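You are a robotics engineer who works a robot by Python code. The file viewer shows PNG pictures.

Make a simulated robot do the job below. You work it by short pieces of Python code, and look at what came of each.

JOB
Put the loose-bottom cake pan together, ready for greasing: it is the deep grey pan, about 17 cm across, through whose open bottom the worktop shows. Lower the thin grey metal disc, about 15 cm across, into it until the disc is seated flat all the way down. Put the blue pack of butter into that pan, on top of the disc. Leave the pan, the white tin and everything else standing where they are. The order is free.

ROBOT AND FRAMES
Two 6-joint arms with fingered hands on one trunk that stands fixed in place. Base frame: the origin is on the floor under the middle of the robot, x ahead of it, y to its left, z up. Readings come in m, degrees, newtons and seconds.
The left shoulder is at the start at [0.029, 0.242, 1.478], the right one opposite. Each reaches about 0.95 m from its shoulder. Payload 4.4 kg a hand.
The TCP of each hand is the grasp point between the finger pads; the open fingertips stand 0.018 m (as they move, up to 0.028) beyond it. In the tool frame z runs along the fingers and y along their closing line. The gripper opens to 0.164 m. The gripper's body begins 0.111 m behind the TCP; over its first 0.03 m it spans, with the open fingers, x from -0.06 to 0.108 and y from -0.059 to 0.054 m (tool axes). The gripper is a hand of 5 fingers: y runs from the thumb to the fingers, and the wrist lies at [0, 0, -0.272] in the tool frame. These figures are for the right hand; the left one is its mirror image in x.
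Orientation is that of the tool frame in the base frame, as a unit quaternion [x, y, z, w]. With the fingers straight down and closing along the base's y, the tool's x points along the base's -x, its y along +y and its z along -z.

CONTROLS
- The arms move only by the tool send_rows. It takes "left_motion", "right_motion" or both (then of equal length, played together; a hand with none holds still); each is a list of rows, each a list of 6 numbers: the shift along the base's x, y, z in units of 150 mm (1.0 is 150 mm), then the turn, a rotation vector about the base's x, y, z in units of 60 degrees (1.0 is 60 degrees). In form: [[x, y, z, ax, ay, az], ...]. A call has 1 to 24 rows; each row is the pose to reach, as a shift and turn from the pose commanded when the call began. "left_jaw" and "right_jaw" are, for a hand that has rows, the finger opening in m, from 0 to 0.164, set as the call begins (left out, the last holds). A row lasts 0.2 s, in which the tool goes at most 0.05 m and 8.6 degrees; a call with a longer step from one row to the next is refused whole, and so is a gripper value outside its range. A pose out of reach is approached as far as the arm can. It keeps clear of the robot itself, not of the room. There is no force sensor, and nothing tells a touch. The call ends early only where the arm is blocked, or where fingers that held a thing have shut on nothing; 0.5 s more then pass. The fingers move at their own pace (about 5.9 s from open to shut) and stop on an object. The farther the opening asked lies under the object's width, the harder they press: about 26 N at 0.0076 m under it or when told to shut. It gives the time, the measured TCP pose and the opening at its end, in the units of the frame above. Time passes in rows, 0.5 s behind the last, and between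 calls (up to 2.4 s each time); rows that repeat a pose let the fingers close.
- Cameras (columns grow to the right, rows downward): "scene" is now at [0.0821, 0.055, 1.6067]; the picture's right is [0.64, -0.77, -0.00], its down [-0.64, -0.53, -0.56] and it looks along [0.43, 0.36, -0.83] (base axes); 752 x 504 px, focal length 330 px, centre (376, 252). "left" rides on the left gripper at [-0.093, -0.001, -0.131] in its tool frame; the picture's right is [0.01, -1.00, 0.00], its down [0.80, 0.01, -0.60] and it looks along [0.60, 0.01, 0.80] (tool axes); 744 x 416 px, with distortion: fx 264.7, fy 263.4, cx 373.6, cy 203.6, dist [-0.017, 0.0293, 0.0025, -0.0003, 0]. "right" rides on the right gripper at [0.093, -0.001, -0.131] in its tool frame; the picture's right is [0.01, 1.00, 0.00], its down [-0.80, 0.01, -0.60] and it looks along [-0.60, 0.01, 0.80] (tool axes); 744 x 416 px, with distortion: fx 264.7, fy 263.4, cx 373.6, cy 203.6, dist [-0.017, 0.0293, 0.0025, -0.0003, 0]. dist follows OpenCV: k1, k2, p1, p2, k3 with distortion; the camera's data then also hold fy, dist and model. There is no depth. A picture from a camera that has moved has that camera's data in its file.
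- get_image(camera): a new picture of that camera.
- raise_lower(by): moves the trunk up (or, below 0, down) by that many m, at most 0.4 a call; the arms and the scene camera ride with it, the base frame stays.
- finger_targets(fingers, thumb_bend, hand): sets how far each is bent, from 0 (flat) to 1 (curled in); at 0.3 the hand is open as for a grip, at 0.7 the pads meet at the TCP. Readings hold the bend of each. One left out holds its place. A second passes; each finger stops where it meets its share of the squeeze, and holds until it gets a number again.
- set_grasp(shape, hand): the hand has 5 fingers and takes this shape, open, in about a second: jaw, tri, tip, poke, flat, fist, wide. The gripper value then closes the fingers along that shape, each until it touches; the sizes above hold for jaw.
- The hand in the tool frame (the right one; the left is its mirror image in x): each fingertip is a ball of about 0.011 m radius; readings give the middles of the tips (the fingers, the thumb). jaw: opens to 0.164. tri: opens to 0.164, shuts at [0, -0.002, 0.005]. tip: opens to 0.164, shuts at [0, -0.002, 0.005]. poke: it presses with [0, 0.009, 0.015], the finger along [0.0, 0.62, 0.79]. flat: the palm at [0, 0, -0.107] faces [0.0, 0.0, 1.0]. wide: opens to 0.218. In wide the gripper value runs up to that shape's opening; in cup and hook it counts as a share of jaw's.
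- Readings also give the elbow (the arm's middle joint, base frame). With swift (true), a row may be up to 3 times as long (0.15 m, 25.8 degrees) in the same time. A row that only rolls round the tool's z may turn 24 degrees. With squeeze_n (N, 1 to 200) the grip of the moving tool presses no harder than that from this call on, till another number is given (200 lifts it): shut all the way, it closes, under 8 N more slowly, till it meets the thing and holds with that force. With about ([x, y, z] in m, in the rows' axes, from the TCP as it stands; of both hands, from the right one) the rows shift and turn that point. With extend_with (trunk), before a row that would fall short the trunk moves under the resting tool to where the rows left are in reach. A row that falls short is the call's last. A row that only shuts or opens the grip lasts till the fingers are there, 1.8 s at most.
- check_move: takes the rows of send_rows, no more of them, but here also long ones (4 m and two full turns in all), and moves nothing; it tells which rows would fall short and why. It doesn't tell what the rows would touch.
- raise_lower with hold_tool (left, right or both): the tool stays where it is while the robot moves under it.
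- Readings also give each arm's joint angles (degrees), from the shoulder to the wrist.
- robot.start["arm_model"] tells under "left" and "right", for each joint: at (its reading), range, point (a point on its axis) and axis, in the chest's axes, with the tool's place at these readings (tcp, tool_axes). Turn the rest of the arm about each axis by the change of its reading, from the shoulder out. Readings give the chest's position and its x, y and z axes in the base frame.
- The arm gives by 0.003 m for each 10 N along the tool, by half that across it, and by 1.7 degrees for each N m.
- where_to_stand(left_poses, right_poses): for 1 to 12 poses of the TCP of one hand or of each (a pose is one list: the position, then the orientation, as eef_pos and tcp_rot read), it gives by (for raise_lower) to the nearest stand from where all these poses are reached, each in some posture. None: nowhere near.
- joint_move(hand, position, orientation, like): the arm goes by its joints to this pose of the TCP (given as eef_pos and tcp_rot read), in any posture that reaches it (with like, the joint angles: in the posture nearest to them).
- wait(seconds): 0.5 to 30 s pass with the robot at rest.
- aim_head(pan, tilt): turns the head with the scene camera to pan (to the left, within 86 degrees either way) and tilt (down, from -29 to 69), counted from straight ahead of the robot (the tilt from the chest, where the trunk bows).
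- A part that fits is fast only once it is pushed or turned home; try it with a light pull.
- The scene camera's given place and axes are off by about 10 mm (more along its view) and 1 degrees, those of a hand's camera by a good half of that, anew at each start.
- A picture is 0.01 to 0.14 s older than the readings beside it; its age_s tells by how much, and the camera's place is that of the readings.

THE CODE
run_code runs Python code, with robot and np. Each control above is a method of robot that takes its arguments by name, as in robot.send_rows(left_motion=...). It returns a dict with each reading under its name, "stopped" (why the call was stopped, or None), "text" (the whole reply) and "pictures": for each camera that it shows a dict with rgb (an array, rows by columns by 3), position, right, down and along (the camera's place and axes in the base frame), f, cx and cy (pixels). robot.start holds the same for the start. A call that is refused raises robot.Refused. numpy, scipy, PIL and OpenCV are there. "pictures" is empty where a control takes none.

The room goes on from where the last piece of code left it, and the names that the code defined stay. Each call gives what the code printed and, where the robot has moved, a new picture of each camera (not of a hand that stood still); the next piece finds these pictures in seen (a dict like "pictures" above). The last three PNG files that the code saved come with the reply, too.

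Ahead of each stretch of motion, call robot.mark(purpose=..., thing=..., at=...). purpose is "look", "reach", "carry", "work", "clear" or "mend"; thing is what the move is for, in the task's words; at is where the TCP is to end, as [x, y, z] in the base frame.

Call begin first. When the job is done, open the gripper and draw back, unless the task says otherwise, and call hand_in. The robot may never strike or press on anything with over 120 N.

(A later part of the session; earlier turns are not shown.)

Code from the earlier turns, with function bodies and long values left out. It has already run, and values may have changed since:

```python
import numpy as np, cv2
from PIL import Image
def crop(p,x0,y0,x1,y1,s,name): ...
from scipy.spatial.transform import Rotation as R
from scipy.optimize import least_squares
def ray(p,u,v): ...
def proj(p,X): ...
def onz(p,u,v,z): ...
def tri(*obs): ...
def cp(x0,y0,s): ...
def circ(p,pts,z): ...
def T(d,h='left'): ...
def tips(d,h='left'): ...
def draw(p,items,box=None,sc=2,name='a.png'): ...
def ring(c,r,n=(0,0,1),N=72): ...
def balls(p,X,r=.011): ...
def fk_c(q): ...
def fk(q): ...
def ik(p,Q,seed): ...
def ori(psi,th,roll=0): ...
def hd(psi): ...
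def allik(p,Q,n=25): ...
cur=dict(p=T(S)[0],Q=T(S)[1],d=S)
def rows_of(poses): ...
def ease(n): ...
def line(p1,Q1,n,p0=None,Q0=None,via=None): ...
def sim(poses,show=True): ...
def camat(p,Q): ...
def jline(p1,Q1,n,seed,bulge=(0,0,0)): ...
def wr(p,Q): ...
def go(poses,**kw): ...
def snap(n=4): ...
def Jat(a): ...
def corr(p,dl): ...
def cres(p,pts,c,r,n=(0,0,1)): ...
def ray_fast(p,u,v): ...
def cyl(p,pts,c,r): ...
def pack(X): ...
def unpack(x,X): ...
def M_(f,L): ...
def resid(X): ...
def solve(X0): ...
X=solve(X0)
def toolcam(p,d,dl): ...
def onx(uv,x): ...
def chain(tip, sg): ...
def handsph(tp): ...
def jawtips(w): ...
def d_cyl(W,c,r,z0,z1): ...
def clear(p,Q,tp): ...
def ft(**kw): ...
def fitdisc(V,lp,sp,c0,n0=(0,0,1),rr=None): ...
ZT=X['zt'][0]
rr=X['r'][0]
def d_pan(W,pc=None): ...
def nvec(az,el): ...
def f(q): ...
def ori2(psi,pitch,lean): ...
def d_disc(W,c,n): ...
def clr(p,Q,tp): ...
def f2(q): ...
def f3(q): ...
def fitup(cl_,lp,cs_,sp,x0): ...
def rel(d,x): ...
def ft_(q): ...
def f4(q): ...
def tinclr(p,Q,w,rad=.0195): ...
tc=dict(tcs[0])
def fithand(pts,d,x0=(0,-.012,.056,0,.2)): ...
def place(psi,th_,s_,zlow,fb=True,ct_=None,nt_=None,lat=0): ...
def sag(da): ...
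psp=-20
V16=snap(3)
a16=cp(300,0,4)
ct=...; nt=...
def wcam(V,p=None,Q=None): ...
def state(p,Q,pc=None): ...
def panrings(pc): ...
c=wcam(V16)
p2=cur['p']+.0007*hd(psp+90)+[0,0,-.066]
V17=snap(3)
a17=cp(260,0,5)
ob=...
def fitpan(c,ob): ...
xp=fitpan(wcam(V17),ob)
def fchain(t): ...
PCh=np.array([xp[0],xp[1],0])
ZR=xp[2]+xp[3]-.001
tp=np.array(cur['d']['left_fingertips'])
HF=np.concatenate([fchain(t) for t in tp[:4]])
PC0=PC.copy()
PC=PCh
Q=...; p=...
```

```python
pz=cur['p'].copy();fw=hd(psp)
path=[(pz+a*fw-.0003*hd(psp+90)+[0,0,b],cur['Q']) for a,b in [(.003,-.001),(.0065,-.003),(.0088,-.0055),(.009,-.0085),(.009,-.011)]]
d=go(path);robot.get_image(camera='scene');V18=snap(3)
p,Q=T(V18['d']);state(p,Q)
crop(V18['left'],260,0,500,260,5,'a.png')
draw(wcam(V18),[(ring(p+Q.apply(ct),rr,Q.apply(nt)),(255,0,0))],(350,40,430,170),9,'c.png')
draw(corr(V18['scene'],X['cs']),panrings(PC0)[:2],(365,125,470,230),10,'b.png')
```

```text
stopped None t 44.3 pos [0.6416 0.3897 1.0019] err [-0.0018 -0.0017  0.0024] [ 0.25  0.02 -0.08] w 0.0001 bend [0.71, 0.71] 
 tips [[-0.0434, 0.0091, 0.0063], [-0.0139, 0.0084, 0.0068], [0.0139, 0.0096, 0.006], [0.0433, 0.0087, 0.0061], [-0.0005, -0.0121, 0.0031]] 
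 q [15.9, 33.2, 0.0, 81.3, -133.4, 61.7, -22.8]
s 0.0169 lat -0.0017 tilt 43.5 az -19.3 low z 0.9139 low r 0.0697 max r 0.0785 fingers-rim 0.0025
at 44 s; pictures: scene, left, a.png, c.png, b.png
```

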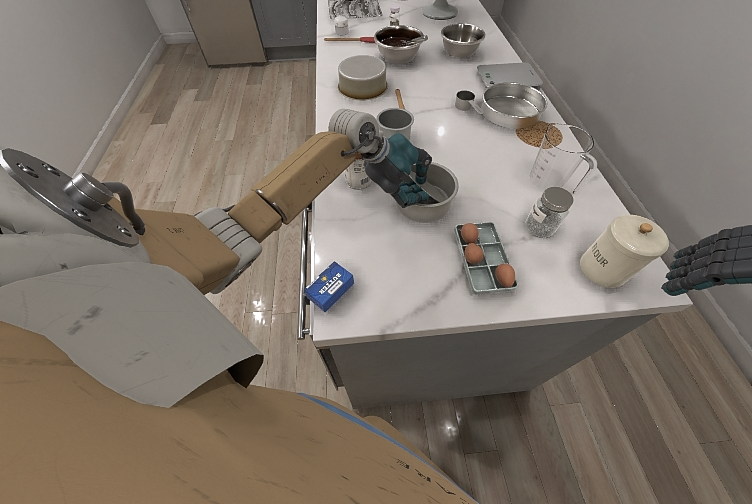

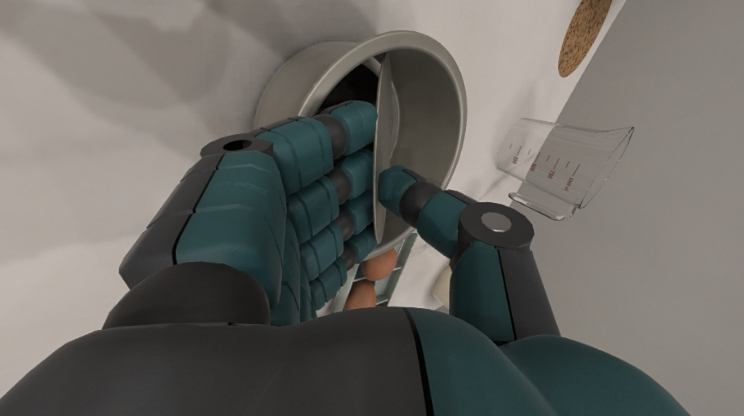

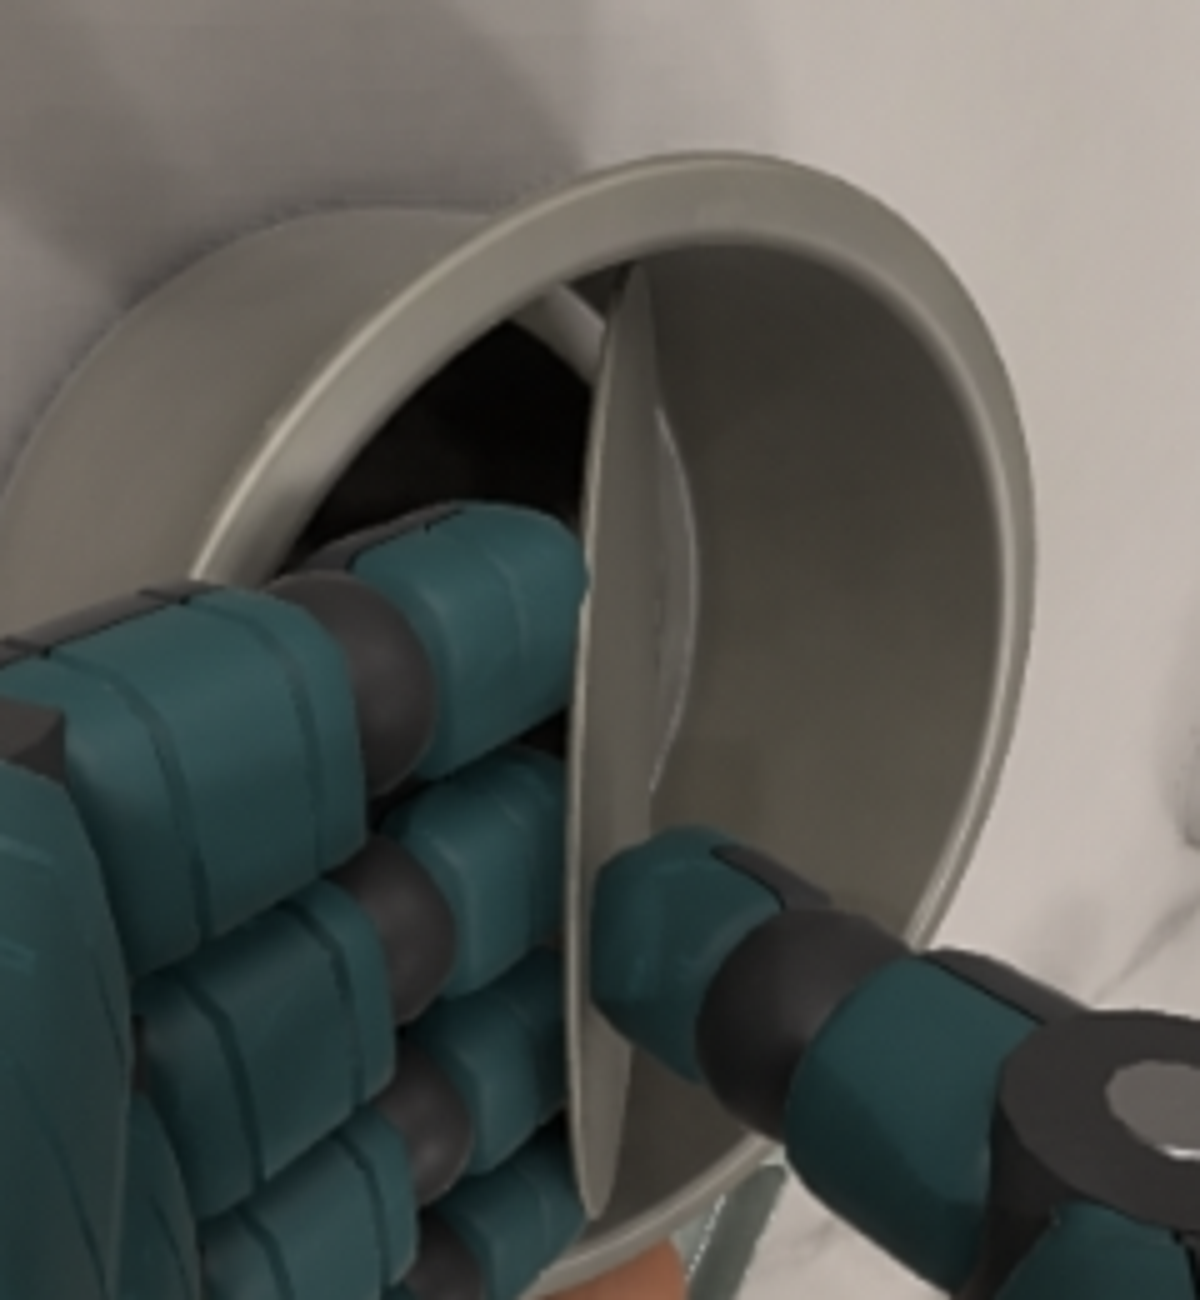

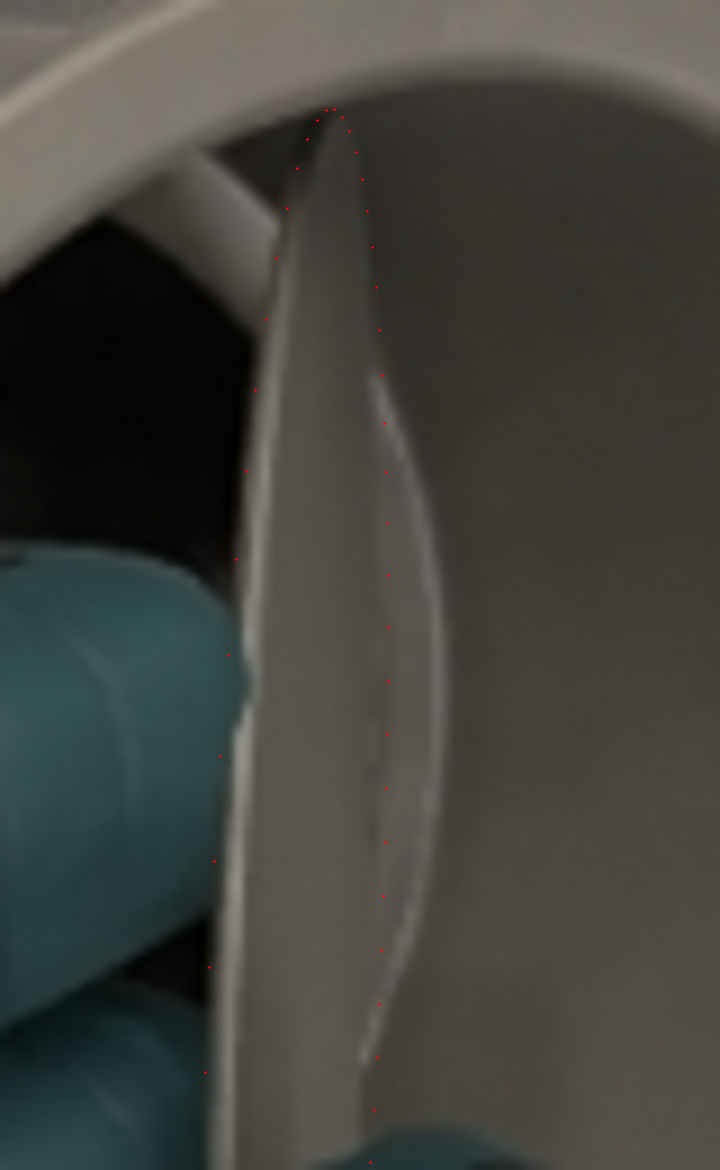

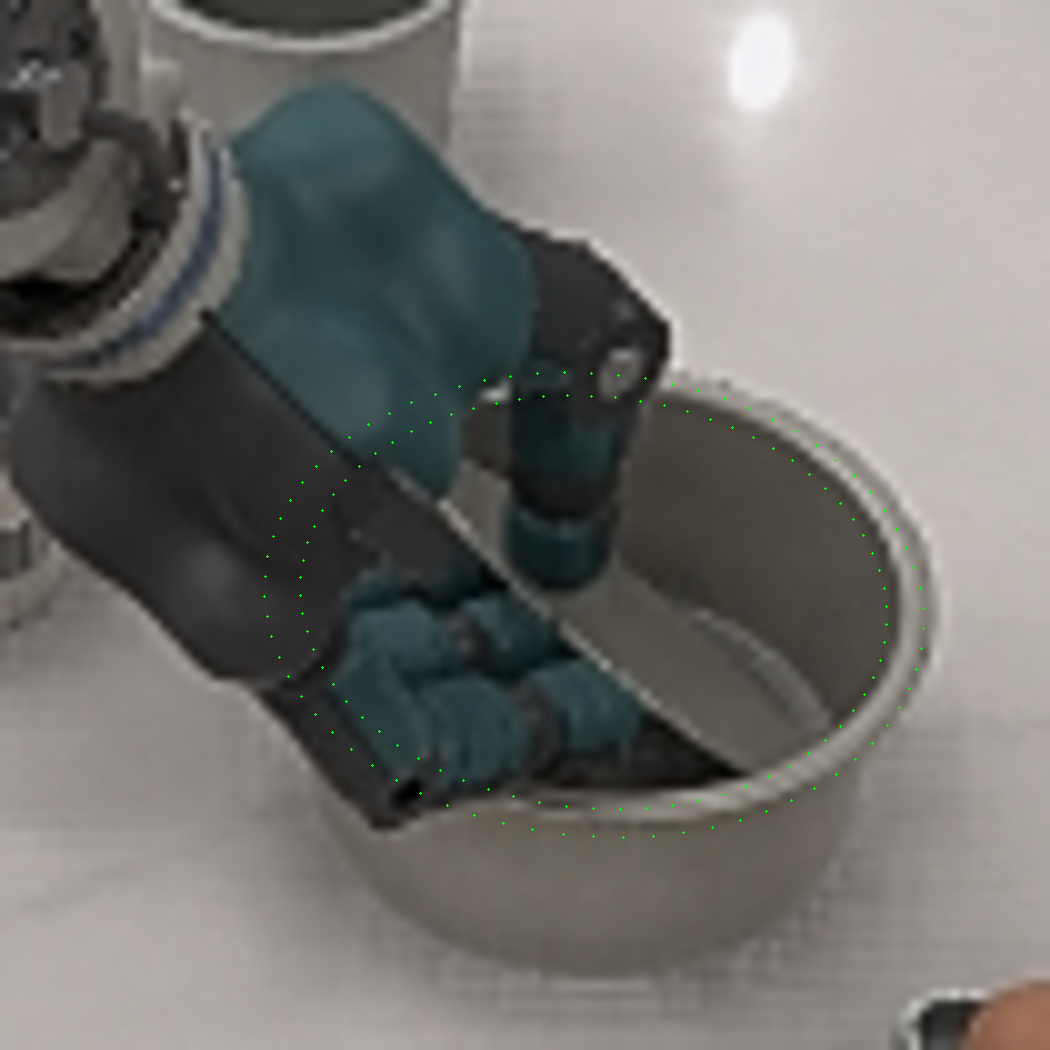

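```python
ob18=dict(rout=M_(a17,[(200,545),(262,440),(350,337),(450,250),(570,180),(715,150),(820,168),(910,228),(982,325),(1022,435),(1036,560),(1026,690),(992,820),(945,915)]),
 rin=M_(a17,[(300,532),(368,432),(455,348),(560,280),(725,238),(835,260),(915,322),(970,415),(997,520),(1001,630),(985,750),(950,855),(918,920)]),
 bot=M_(a17,[(20,455),(88,345),(180,262),(280,217),(380,205)]),led=M_(a17,[(565,285),(600,320),(665,415),(690,490),(699,580),(693,660),(675,740),(655,790)]),hole=M_(a17,[(510,320),(550,350),(588,387)]))
c=wcam(V18);xp=fitpan(c,ob18)
a18=cp(350,40,9)
ct,nt=fithand(M_(a18,[(333,112),(298,190),(268,320),(252,470),(243,600),(227,760),(218,870),(210,1050),(362,200),(371,370),(358,1075)])+M_(a17,[(568,1000),(572,1110),(580,1185),(593,1220),(608,1190),(622,1120),(632,1050)]),V18['d'])
PCh=np.array([xp[0],xp[1],0]);ZR=xp[2]+xp[3]-.001;p,Q=T(V18['d']);state(p,Q,PCh);print((d_pan(p+Q.apply(HF[:,:3]),PCh)-HF[:,3]).min())
im=V18['left']['rgb'][70:170,365:415].astype(float).mean(2);im=np.clip((im-60)/45,0,1)*255
Image.fromarray(im.astype(np.uint8)).resize((500,1000),Image.BICUBIC).save('a.png')
im=V18['scene']['rgb'][175:210,420:460].astype(float).mean(2);im=np.clip((im-55)/70,0,1)*255
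Image.fromarray(im.astype(np.uint8)).resize((1000,875),Image.BICUBIC).save('b.png')
```

```text
[0.6711 0.3773 0.9102 0.0759 0.0858 0.0773 0.0772 0.0745 0.0648] [ 0.  -0.2  0.3  0.2 -0.6 -0.6 -0.4  0.8  1.2  0.8  0.3 -0.4 -0.8  0.3
  1.   0.   0.  -0.1 -0.4 -0.7 -0.2  0.3  0.3  0.1 -0.6 -0.5 -0.2  0.8
 -0.2 -0.7 -0.3  0.3  0.   0.5  0.1 -0.1  0.1  0.  -0.4 -0.4 -0.3  0.4
  0.5  0.2 -0.2  0.8  0.3 -0.4 -0.9]
c [ 0.0019 -0.009   0.0557] n [0.006 0.991 0.132] ang 7.6 rms 0.3 h [ 0.0112  0.0107  0.012   0.0113 -0.01  ] depth [0.0042 0.0196 0.0197 0.0068 0.021 ]
s 0.0096 lat -0.0003 tilt 44.2 az -19.8 low z 0.9129 low r 0.0617 max r 0.0744 fingers-rim -0.0004
0.002905749564585426
at 44 s; pictures: a.png, b.png
```

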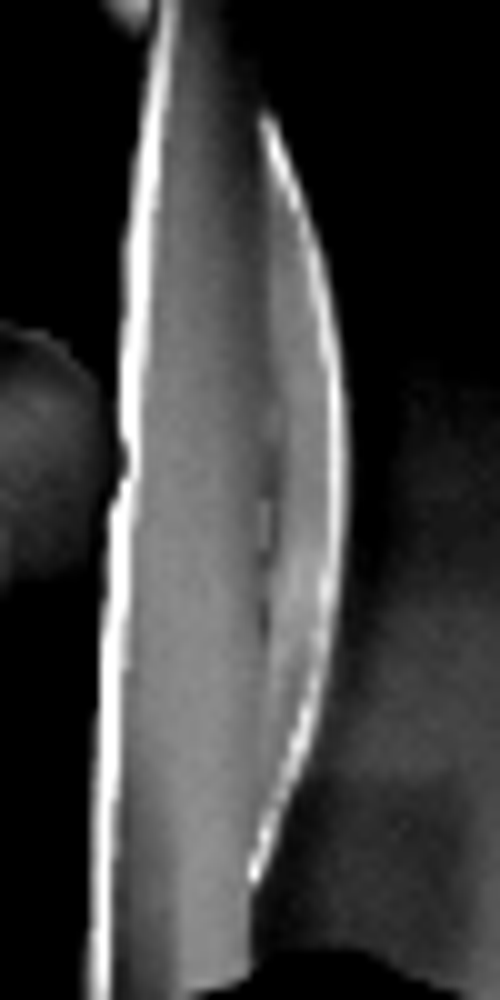

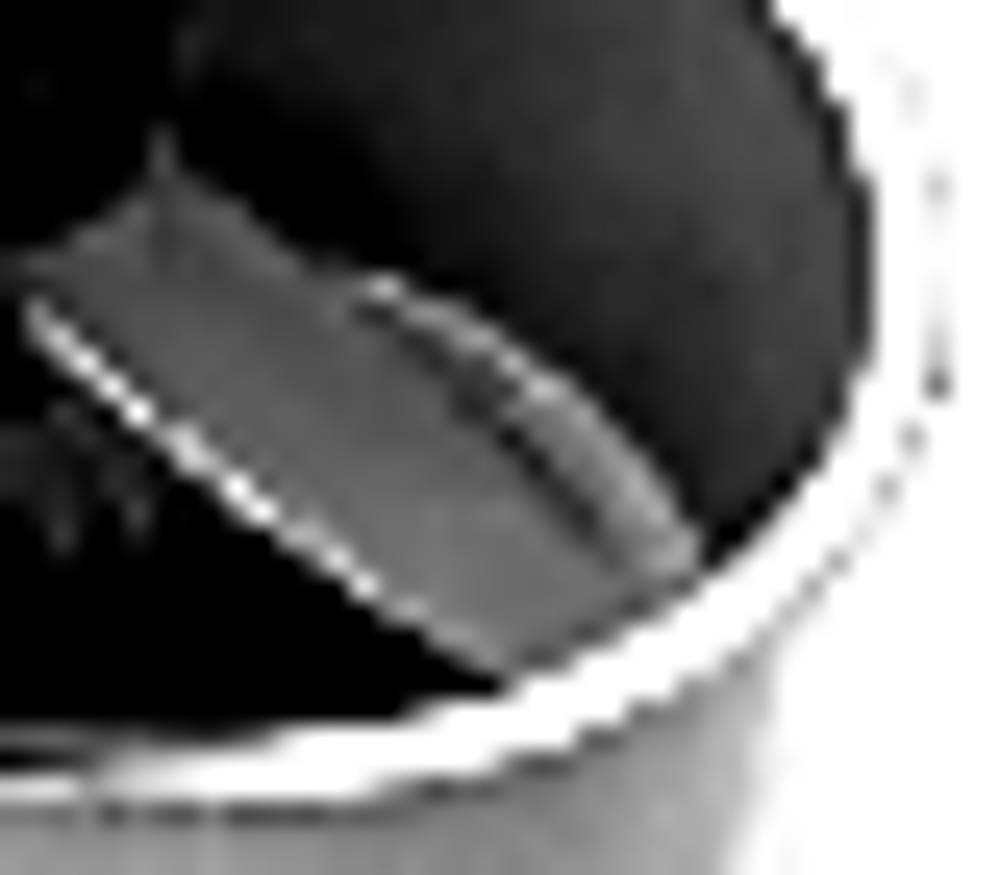

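```python
PC=PCh.copy()
def low_for(ang,dep,ytip,extra=0):
    a=np.radians(ang);n_=np.array([0,np.cos(a),np.sin(a)]);e_=np.array([0,-np.sin(a),np.cos(a)])
    tip=np.array([0,ytip,.0063]);c_=tip-.0113*n_+(rr-dep)*e_
    rot=R.from_euler('x',-(ytip-.009)/.037*14,degrees=True)
    Hs=np.concatenate([fchain([x,0,0]) for x in (-.043,-.014,.014,.043)]);Hs[:,:3]=rot.apply(Hs[:,:3])+tip
    for th_ in np.arange(30,50,.25):
        s_=.0142*np.sin(np.radians(th_));p,Q=place(psp,th_,s_,xp[2]+.002,True,c_,n_)
        if (d_pan(p+Q.apply(Hs[:,:3]))-Hs[:,3]).min()>extra: return float(th_),round(float(s_+rr*np.cos(np.radians(th_))),4)
for ang,yt in [(8,.009),(16,.02),(22,.025)]:
    print(ang,[(dep,low_for(ang,dep,yt),low_for(ang,dep,yt,.003)) for dep in (.021,.014,.008)])
dfi=V18['left']['rgb'][90:260,200:400].astype(float).mean(2);dfj=V17['left']['rgb'][90:260,200:400].astype(float).mean(2)
for nm,(y0,y1,x0,x1) in dict(f1=(25,60,110,165),f3=(100,165,110,168),pip=(50,90,5,70)).items():
    Wm=np.eye(2,3,dtype=np.float32);cv2.findTransformECC(dfj[y0:y1,x0:x1].astype(np.float32),dfi[y0:y1,x0:x1].astype(np.float32),Wm,cv2.MOTION_TRANSLATION);print(nm,Wm[:,2])
```

```text
8 [(0.021, (42.75, 0.0631), (44.25, 0.062)), (0.014, (41.75, 0.0638), (43.25, 0.0627)), (0.008, (41.0, 0.0642), (42.25, 0.0634))]
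16 [(0.021, (40.75, 0.0644), (42.5, 0.0633)), (0.014, (40.5, 0.0646), (42.0, 0.0636)), (0.008, (40.25, 0.0647), (41.75, 0.0638))]
22 [(0.021, (39.75, 0.065), (41.25, 0.0641)), (0.014, (39.75, 0.065), (41.5, 0.0639)), (0.008, (40.0, 0.0649), (41.5, 0.0639))]
f1 [ 0.21447656 -0.11274698]
f3 [0.14152303 0.07812601]
pip [ 0.03158987 -0.01587309]
at 44 s; pictures: none, as the robot has not moved
```

```python
tipc=np.array([0,.009,.0063]);pt=cur['p']+cur['Q'].apply(tipc)
pit0=np.degrees(np.arcsin(-cur['Q'].apply([0,0,1])[2]));print(pit0)
way=[(pit0+3,.0005,.001),(pit0+9,.0012,.002),(pit0+16,.002,.003),(pit0+23,.0035,.0045),(pit0+28,.007,.009),(pit0+30,.014,.016),(pit0+30,.025,.026),(pit0+30,.040,.040),(pit0+30,.052,.054),(pit0+30,.058,.062)]
path=[]
for a,b,c in way:
    Q=ori(psp,a,180);path.append((pt-b*fw+[0,0,c]-Q.apply(tipc),Q))
dlt=T(cur['d'])[0]-cur['p']
print([float((d_pan(p+dlt+Q.apply(HF[:,:3]))-HF[:,3]).min().round(4)) for p,Q in path]);sim(path)
robot.mark(purpose='carry',thing='thin grey metal disc',at=cur['p'].tolist())
d=ft(thumb_bend=0.58)
robot.get_image(camera='scene');V19=snap(3)
crop(V19['left'],260,0,500,260,5,'a.png')
im=V19['left']['rgb'][70:170,365:415].astype(float).mean(2);im=np.clip((im-60)/45,0,1)*255
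Image.fromarray(im.astype(np.uint8)).resize((500,1000),Image.BICUBIC).save('b.png')
```

```text
51.7171370596933
[0.0042, 0.0058, 0.0068, 0.007, 0.0079, 0.0109, 0.0189, 0.0324, 0.0465, 0.0549]
[0.643 0.391 1.   ] [  18.   33.    0.   80. -135.   66.  -22.] 0.0 step 0.001 3.0
[0.644 0.391 1.001] [  22.   32.    0.   78. -139.   73.  -21.] 0.0 step 0.001 6.0
[0.644 0.391 1.001] [  27.   30.    0.   73. -143.   81.  -20.] 0.0 step 0.001 7.0
[0.644 0.391 1.002] [  32.   29.    0.   67. -147.   87.  -21.] 0.0 step 0.001 7.0
[0.641 0.392 1.006] [  36.   28.    0.   63. -150.   91.  -21.] 0.0 step 0.005 5.0
[0.635 0.395 1.013] [  36.   28.    0.   63. -151.   94.  -21.] 0.0 step 0.01 2.0
[0.624 0.398 1.023] [  35.   29.    0.   67. -149.   96.  -20.] 0.0 step 0.015 0.0
[0.61  0.403 1.037] [  33.   31.    0.   73. -147.   99.  -19.] 0.0 step 0.021 0.0
[0.599 0.408 1.051] [  31.   33.    0.   77. -145.  101.  -17.] 0.0 step 0.018 0.0
[0.593 0.41  1.059] [  31.   34.    0.   79. -144.  102.  -16.] 0.0 step 0.01 0.0
every row is in reach
left fingertips at the last pose, as now bent (base frame): [[0.6, 0.452, 1.051], [0.59, 0.425, 1.051], [0.58, 0.399, 1.051], [0.57, 0.372, 1.051], [0.605, 0.405, 1.057]]
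None [0.6417, 0.3896, 1.0016] [0.71, 0.58] [[-0.0434, 0.0091, 0.0063], [-0.0139, 0.0084, 0.0068], [0.0139, 0.0096, 0.006], [0.0433, 0.0087, 0.0061], [0.0002, -0.038, 0.0026]] 0.0492
at 46 s; pictures: scene, left, a.png, b.png
```

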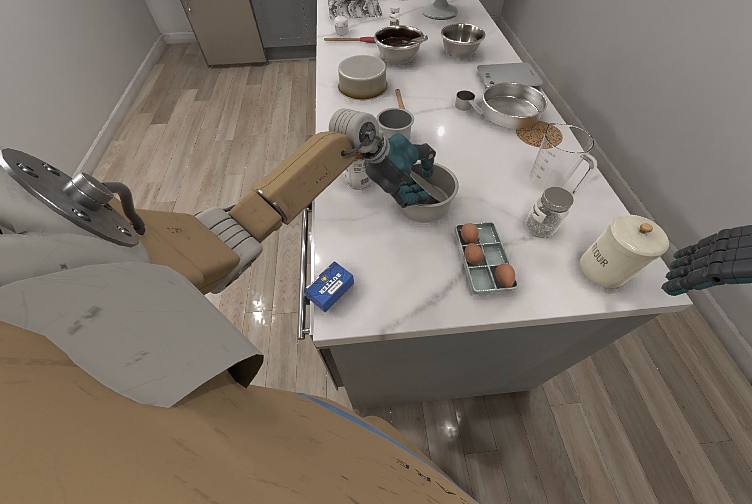

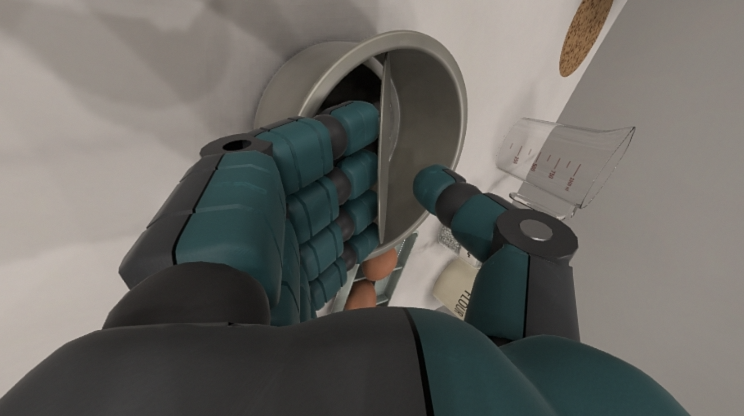

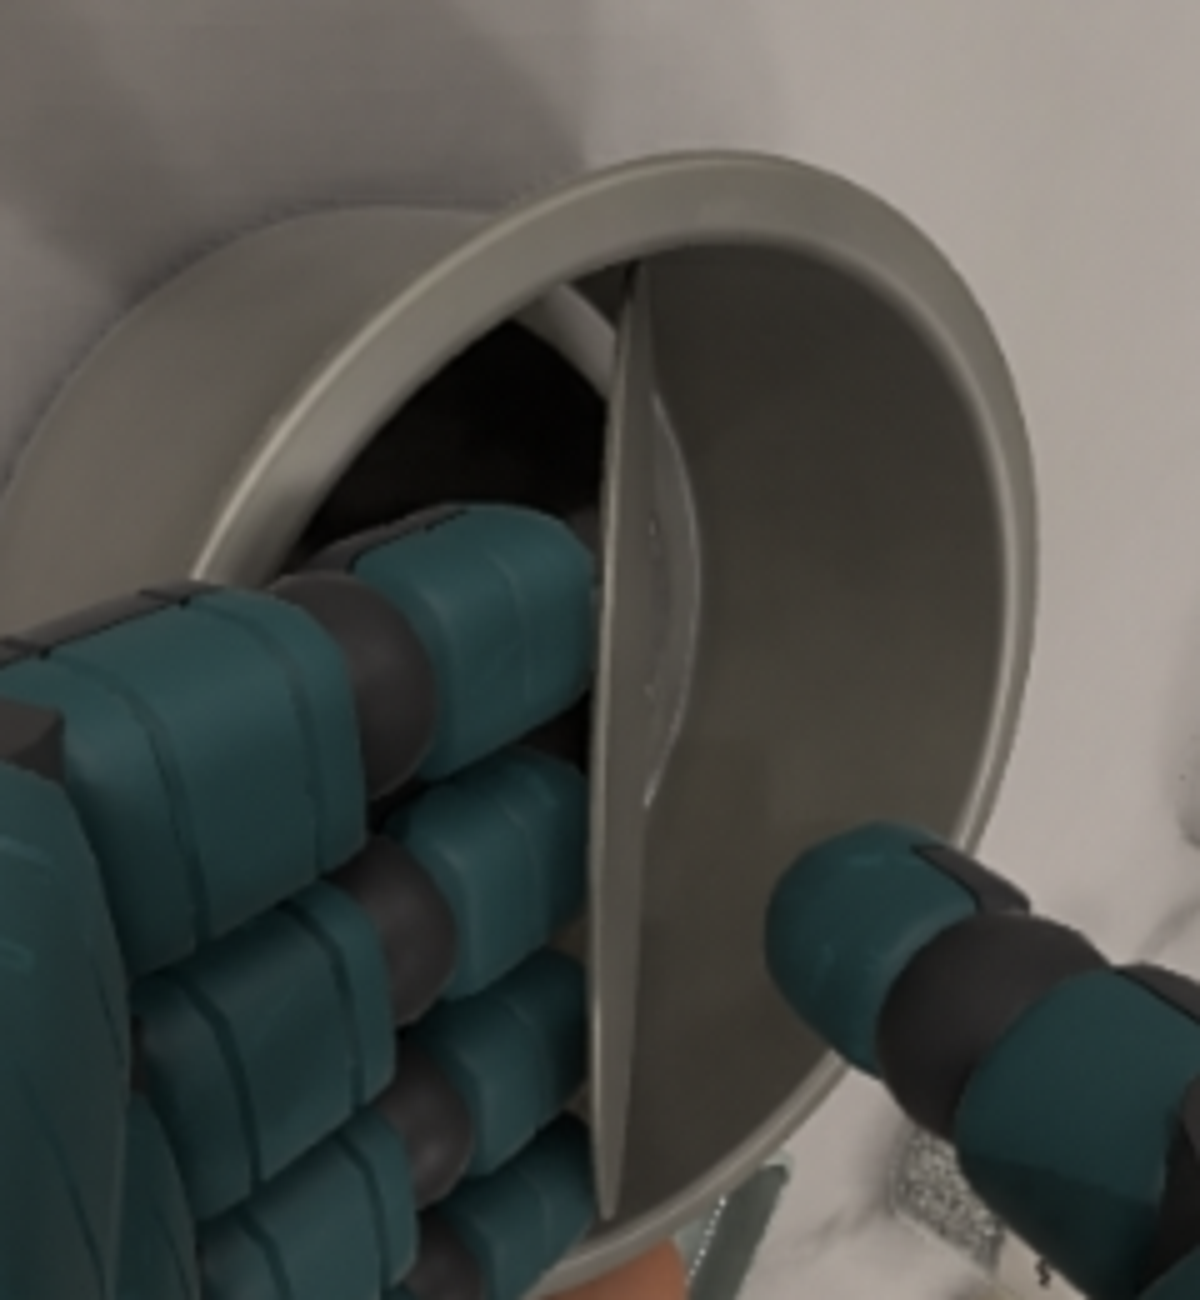

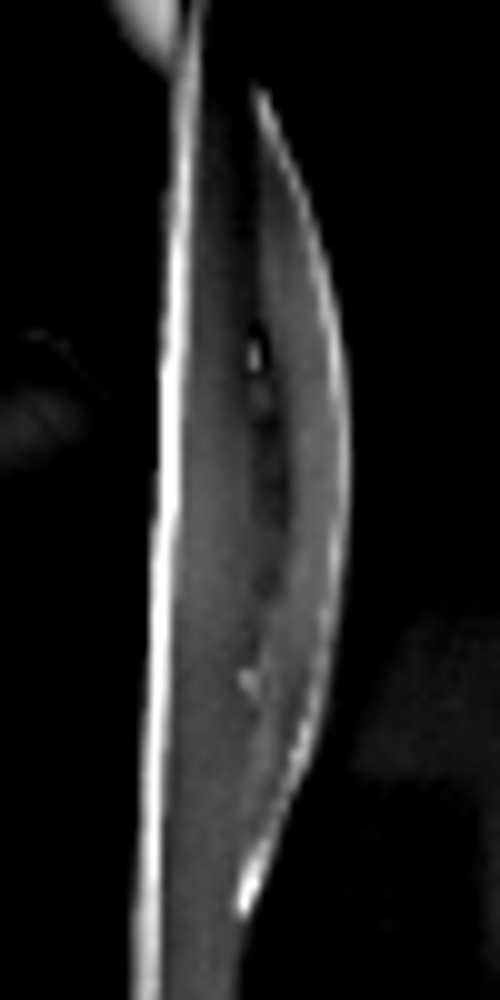

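```python
robot.mark(purpose='clear',thing='thin grey metal disc',at=path[-1][0].tolist())
d=go(path);robot.get_image(camera='scene');V20=snap(4)
crop(V20['left'],300,0,600,260,4,'a.png')
crop(V20['scene'],384,152,464,232,13,'b.png')
```

```text
stopped None t 48.0 pos [0.5919 0.4088 1.0604] err [-0.0015 -0.0008  0.0019] [ 0.01  0.05 -0.33] w 0.0512 bend [0.71, 0.57] 
 tips [[-0.0431, 0.0094, 0.0058], [-0.0142, 0.0097, 0.006], [0.0137, 0.0102, 0.0061], [0.0427, 0.0099, 0.0059], [-0.0008, -0.0413, 0.0034]] 
 q [30.6, 33.9, 0.0, 79.1, -143.9, 102.0, -16.5]
at 48 s; pictures: scene, left, a.png, b.png
```

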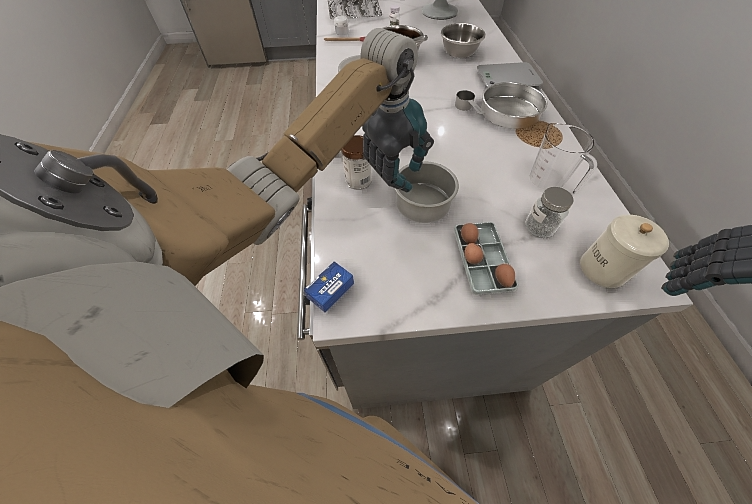

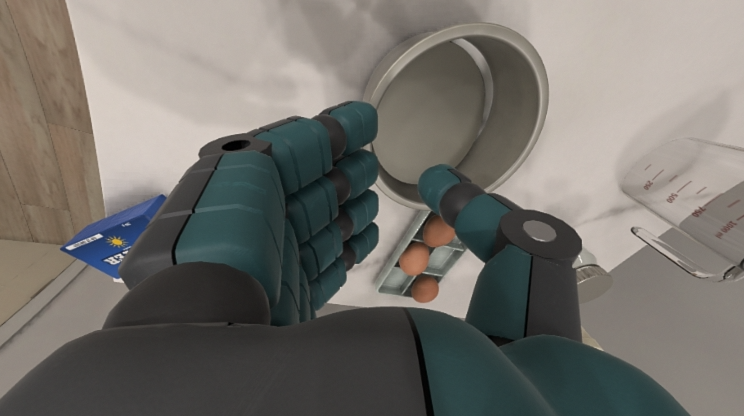

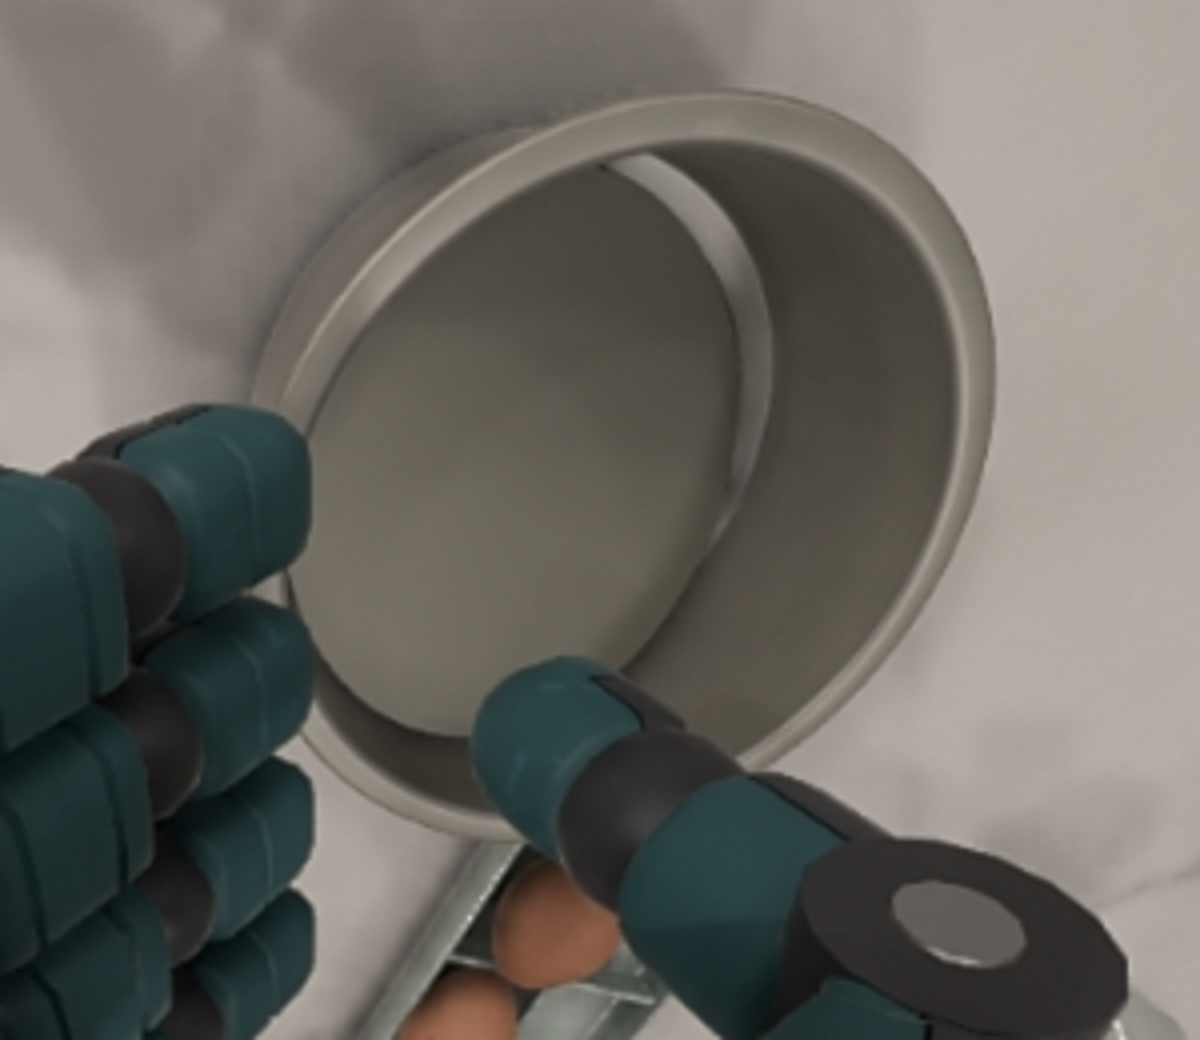

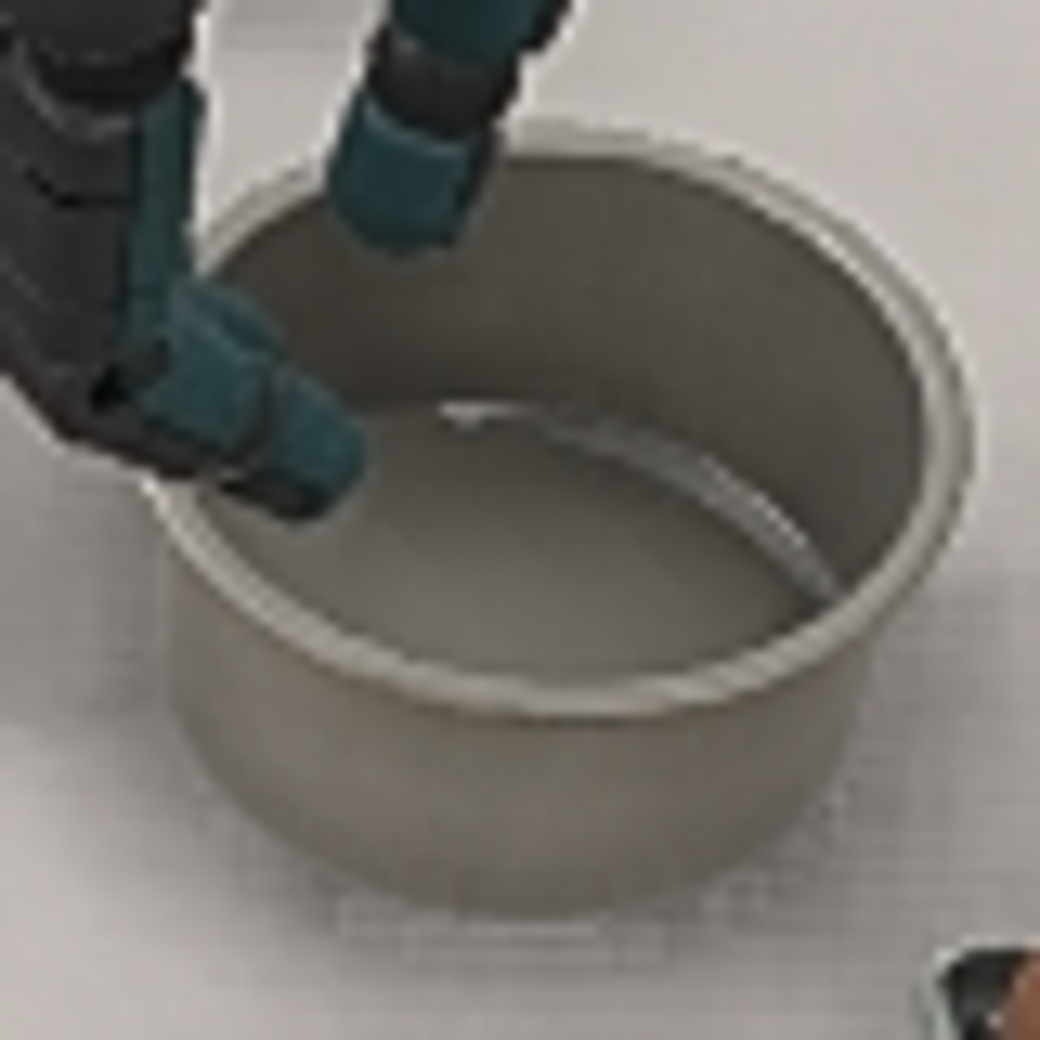

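```python
c=wcam(V20)
ob20=dict(rout=M_(a16,[(285,395),(345,280),(430,195),(560,120),(720,89),(830,112),(915,175),(975,265),(996,370),(985,490),(940,600),(870,690),(790,752),(480,838),(390,812),(320,758)]),
 rin=M_(a16,[(320,410),(375,315),(460,232),(570,170),(710,139),(810,157),(885,212),(935,290),(956,400),(940,520),(895,615),(830,690),(760,740),(470,812),(390,785),(330,725)]),
 bot=M_(a16,[(255,385),(290,295),(350,210),(420,160),(480,135)]),led=M_(a16,[(655,157),(710,197),(750,255),(772,340),(768,425),(745,492),(720,538)]),hole=M_(a16,[(620,175),(670,210),(712,270),(735,335),(740,400)]))
xp=fitpan(c,ob20);PC=np.array([xp[0],xp[1],0]);ZR=xp[2]+xp[3]-.001
dp20=M_(a16,[(297,600),(320,655),(360,700),(410,728),(460,737),(630,658),(670,612),(705,555),(725,500),(603,166),(665,208),(708,268)])
def fitin(c,pts,x0=(.665,.378,.935,.3,-.1)):
    o=least_squares(lambda q:cres(c,pts,q[:3],rr,[q[3],q[4],1]),x0,x_scale=[.01,.01,.01,.1,.1]);cc=o.x[:3];n=np.r_[o.x[3:],1];n/=np.linalg.norm(n)
    E=ring(cc,rr,n,360);print('c',cc.round(4),'off',(cc-PC)[:2].round(4),'tilt',np.degrees(np.arccos(n[2])).round(1),'az',np.degrees(np.arctan2(n[1],n[0])).round(1),'z',E[:,2].min().round(4),E[:,2].max().round(4),'maxr',np.linalg.norm((E-PC)[:,:2],axis=1).max().round(4),o.fun.round(1));return cc,n
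DC,DN=fitin(c,dp20)
draw(c,[(ring(DC,rr,DN),(255,0,0))],(300,0,600,260),4,'a.png')
im=V20['left']['rgb'][30:160,430:510].astype(float).mean(2);im=np.clip((im-55)/65,0,1)*255
Image.fromarray(im.astype(np.uint8)).resize((640,1040),Image.BICUBIC).save('b.png')
```

```text
[0.6714 0.3795 0.9102 0.0772 0.0851 0.0772 0.0763 0.0746 0.0662] [ 1.1 -0.9 -0.8 -0.4 -0.3  0.2  1.7  0.9  0.4 -1.2 -2.  -1.4  0.4  0.9
  0.2  0.4  1.1  0.3  0.3  0.3 -1.  -1.4  0.1  0.8  0.8 -0.6 -1.  -0.1
  1.6  0.3 -1.2 -0.4  0.4  0.6 -0.6 -0.2 -0.1  0.5  0.4  0.3  0.1 -0.5
 -0.6 -0.8 -2.2 -0.4  1.4  1.3  0.5  0.9 -0.9  0.7 -0.1 -0.3  0.2]
c [0.6668 0.3794 0.9355] off [-0.0046 -0.0001] tilt 19.7 az 5.3 z 0.911 0.96 maxr 0.0743 [ 0.6 -0.3 -0.3 -0.1  0.1  0.7  0.2 -0.5 -0.6 -0.5  0.4  0.3]
at 48 s; pictures: a.png, b.png
```

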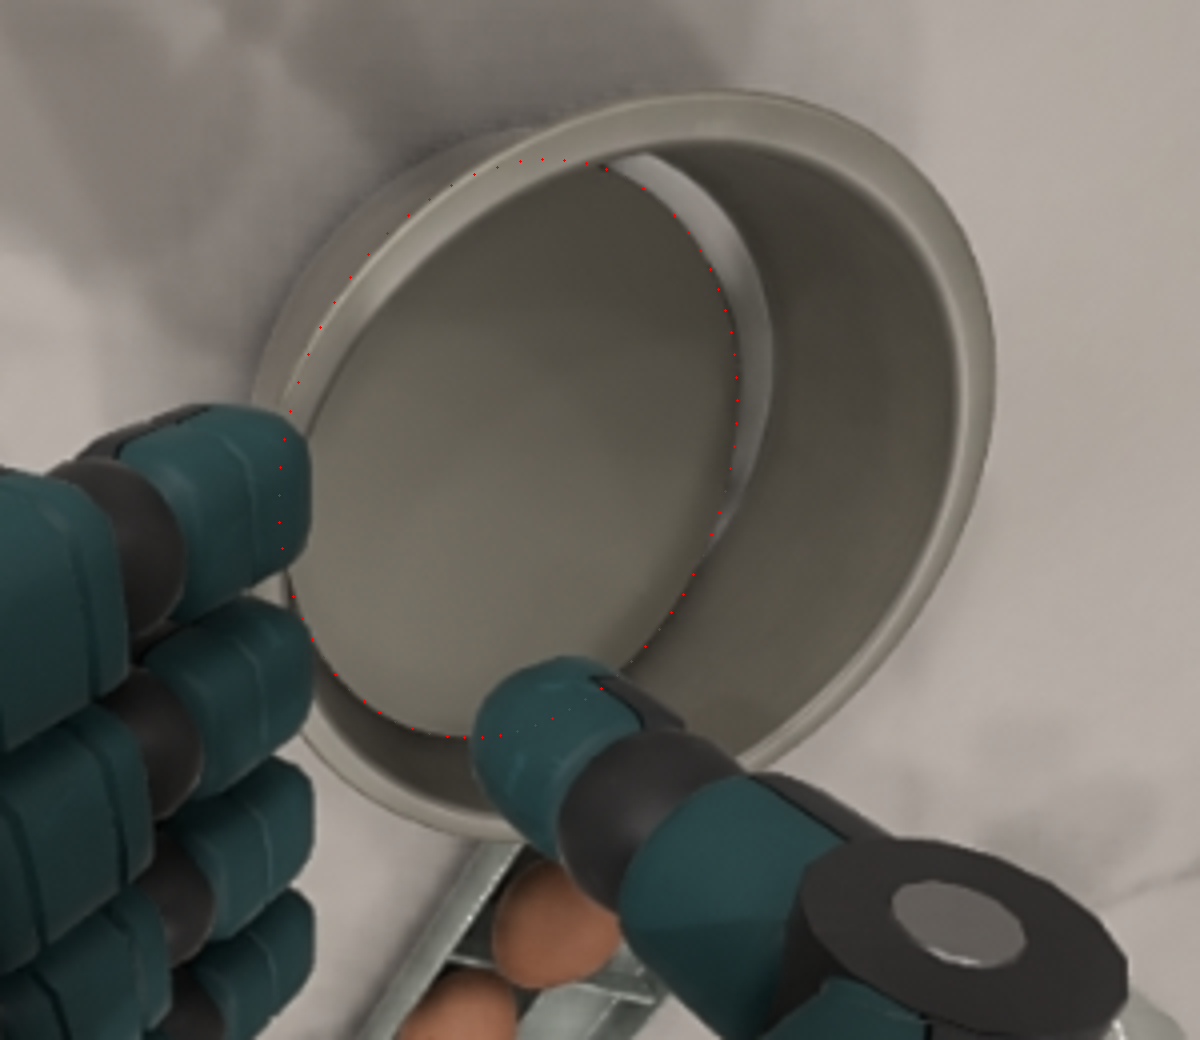

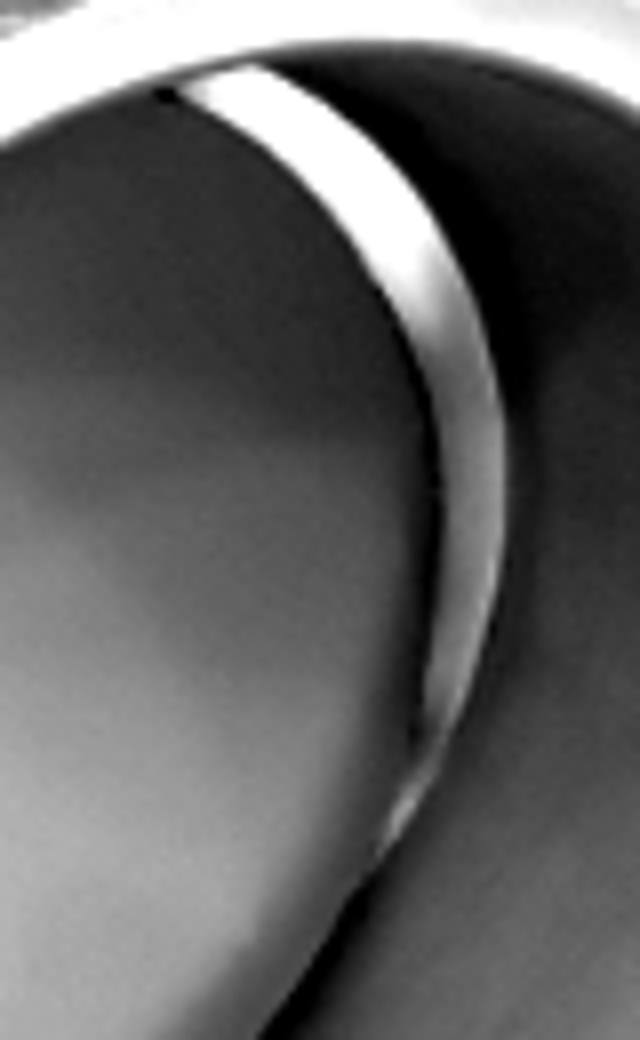

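```python
az=5.3;f5=hd(az);Qp=ori2(90+az,90,-11);t4=np.array([.043,.0098,.0062])
tps=[[x,.0098,.0062] for x in (-.043,-.014,.014,.043)]+[[0,-.013,.003]]
def handall(tps):
    Ht=chain(tps[4],-1);Ht[:,3]=np.maximum(Ht[:,3],.015);Ht[0,3]=.02
    return np.concatenate([fchain(t) for t in tps[:4]]+[Ht])
HA=handall(tps)
def ptip(rho,z,lat=-.003): return PC+rho*f5+lat*hd(az+90)+[0,0,z]-Qp.apply(t4)
dl0=np.array([-.0013,-.0006,.0012])  # usual reading minus command
pa_=ptip(-.054,1.004)-dl0
path=line(pa_,Qp,11,via=(cur['p']+pa_)/2+[.01,0,.02])
down=[(ptip(a,b)-dl0,Qp) for a,b in [(-.056,.992),(-.058,.982),(-.0585,.975),(-.0585,.971),(-.060,.967),(-.062,.964),(-.0635,.962)]]
sim(path+down)
for p,Q in path+down:
    W=p+dl0+Q.apply(HA[:,:3]);dd_=(W-DC)@DN-HA[:,3]
    print((d_pan(W)-HA[:,3]).min().round(4),dd_.min().round(4),dd_.argmin(),end=' | ')
```

```text
[0.598 0.407 1.058] [  32.   33.    0.   78. -145.  102.  -20.] 0.0 step 0.005 3.6
[0.605 0.404 1.058] [  33.   32.    0.   76. -146.  102.  -25.] 0.0 step 0.007 4.9
[0.612 0.4   1.056] [  34.   31.    0.   75. -148.  101.  -32.] 0.0 step 0.009 6.0
[0.62  0.395 1.054] [  35.   30.    0.   73. -150.  101.  -39.] 0.0 step 0.01 6.9
[0.628 0.39  1.05 ] [  36.   29.    0.   72. -152.  100.  -47.] 0.0 step 0.01 7.4
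[0.636 0.385 1.045] [  36.   27.    0.   70. -153.   99.  -54.] 0.0 step 0.011 7.6
[0.643 0.38  1.039] [  37.   26.    0.   69. -155.   97.  -62.] 0.0 step 0.01 7.4
[0.649 0.376 1.033] [  38.   25.    0.   67. -156.   96.  -69.] 0.0 step 0.01 6.9
[0.654 0.372 1.027] [  38.   24.    0.   66. -157.   94.  -75.] 0.0 step 0.009 6.0
[0.658 0.369 1.021] [  38.   24.    0.   65. -158.   93.  -80.] 0.0 step 0.007 4.9
[0.661 0.366 1.017] [  38.   23.    0.   64. -159.   92.  -84.] 0.0 step 0.006 3.6
[0.659 0.366 1.005] [  38.   23.    0.   63. -159.   91.  -84.] 0.0 step 0.012 0.0
[0.657 0.366 0.995] [  37.   22.    0.   63. -159.   89.  -84.] 0.0 step 0.01 0.0
[0.657 0.366 0.988] [  37.   22.    0.   62. -160.   88.  -84.] 0.0 step 0.007 0.0
[0.657 0.366 0.984] [  37.   22.    0.   61. -160.   88.  -85.] 0.0 step 0.004 0.0
[0.655 0.366 0.98 ] [  36.   22.    0.   61. -160.   87.  -85.] 0.0 step 0.004 0.0
[0.653 0.365 0.977] [  36.   22.    0.   61. -160.   87.  -85.] 0.0 step 0.004 0.0
[0.652 0.365 0.975] [  36.   22.    0.   62. -160.   87.  -85.] 0.0 step 0.002 0.0
every row is in reach
left fingertips at the last pose, as now bent (base frame): [[0.693, 0.379, 0.977], [0.665, 0.376, 0.972], [0.637, 0.374, 0.967], [0.609, 0.371, 0.961], [0.655, 0.324, 0.972]]
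0.0517 0.0644 54 | 0.051 0.0642 54 | 0.0481 0.0634 54 | 0.0443 0.0618 54 | 0.0397 0.0592 54 | 0.034 0.0558 54 | 0.0279 0.0516 54 | 0.0224 0.0471 54 | 0.0182 0.0426 54 | 0.0159 0.0385 54 | 0.0151 0.0353 54 | 0.0081 0.0233 54 | 0.0044 0.0133 54 | 0.0024 0.0065 54 | 0.0014 0.0027 54 | -0.001 -0.0015 54 | -0.0037 -0.005 54 | -0.0056 -0.0074 54 |
at 48 s; pictures: scene
```

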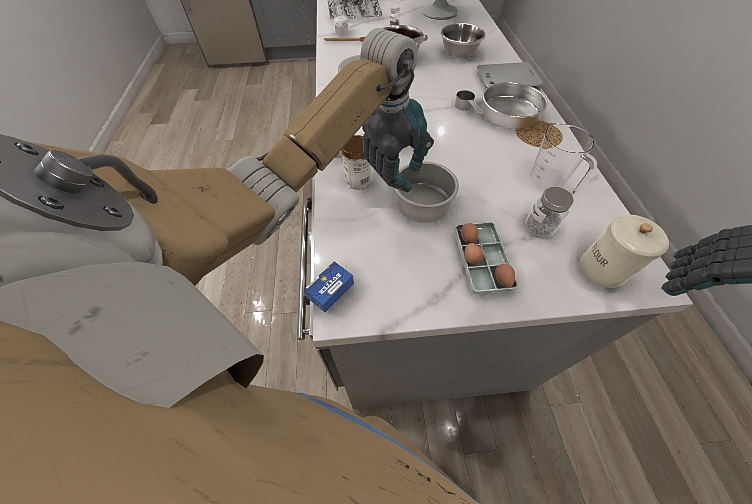

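```python
t4=np.array([.043,.0125,.0062])
pa_=ptip(-.053,1.004)-dl0
path=line(pa_,Qp,11,via=(cur['p']+pa_)/2+[.01,0,.02])
down=[(ptip(a,b)-dl0,Qp) for a,b in [(-.055,.993),(-.0565,.983),(-.057,.976),(-.057,.971),(-.0585,.967),(-.0605,.964),(-.062,.962)]]
robot.mark(purpose='work',thing='thin grey metal disc',at=down[-1][0].tolist())
d=go(path+down,left_jaw=.003);robot.get_image(camera='scene');V21=snap(3)
crop(V21['left'],220,0,540,280,4,'a.png')
crop(V21['scene'],384,152,464,232,13,'b.png')
```

```text
stopped None t 51.8 pos [0.655  0.3624 0.9835] err [ 0.0017 -0.0003  0.0084] [ 0.42  0.11 -0.19] w 0.0 bend [0.72, 0.71] 
 tips [[-0.0422, 0.0055, 0.0058], [-0.0136, 0.006, 0.006], [0.0138, 0.0061, 0.0053], [0.043, 0.0053, 0.006], [-0.0005, -0.0125, 0.0036]] 
 q [36.7, 21.8, 0.0, 61.2, -160.2, 87.2, -84.8]
at 52 s; pictures: scene, left, a.png, b.png
```

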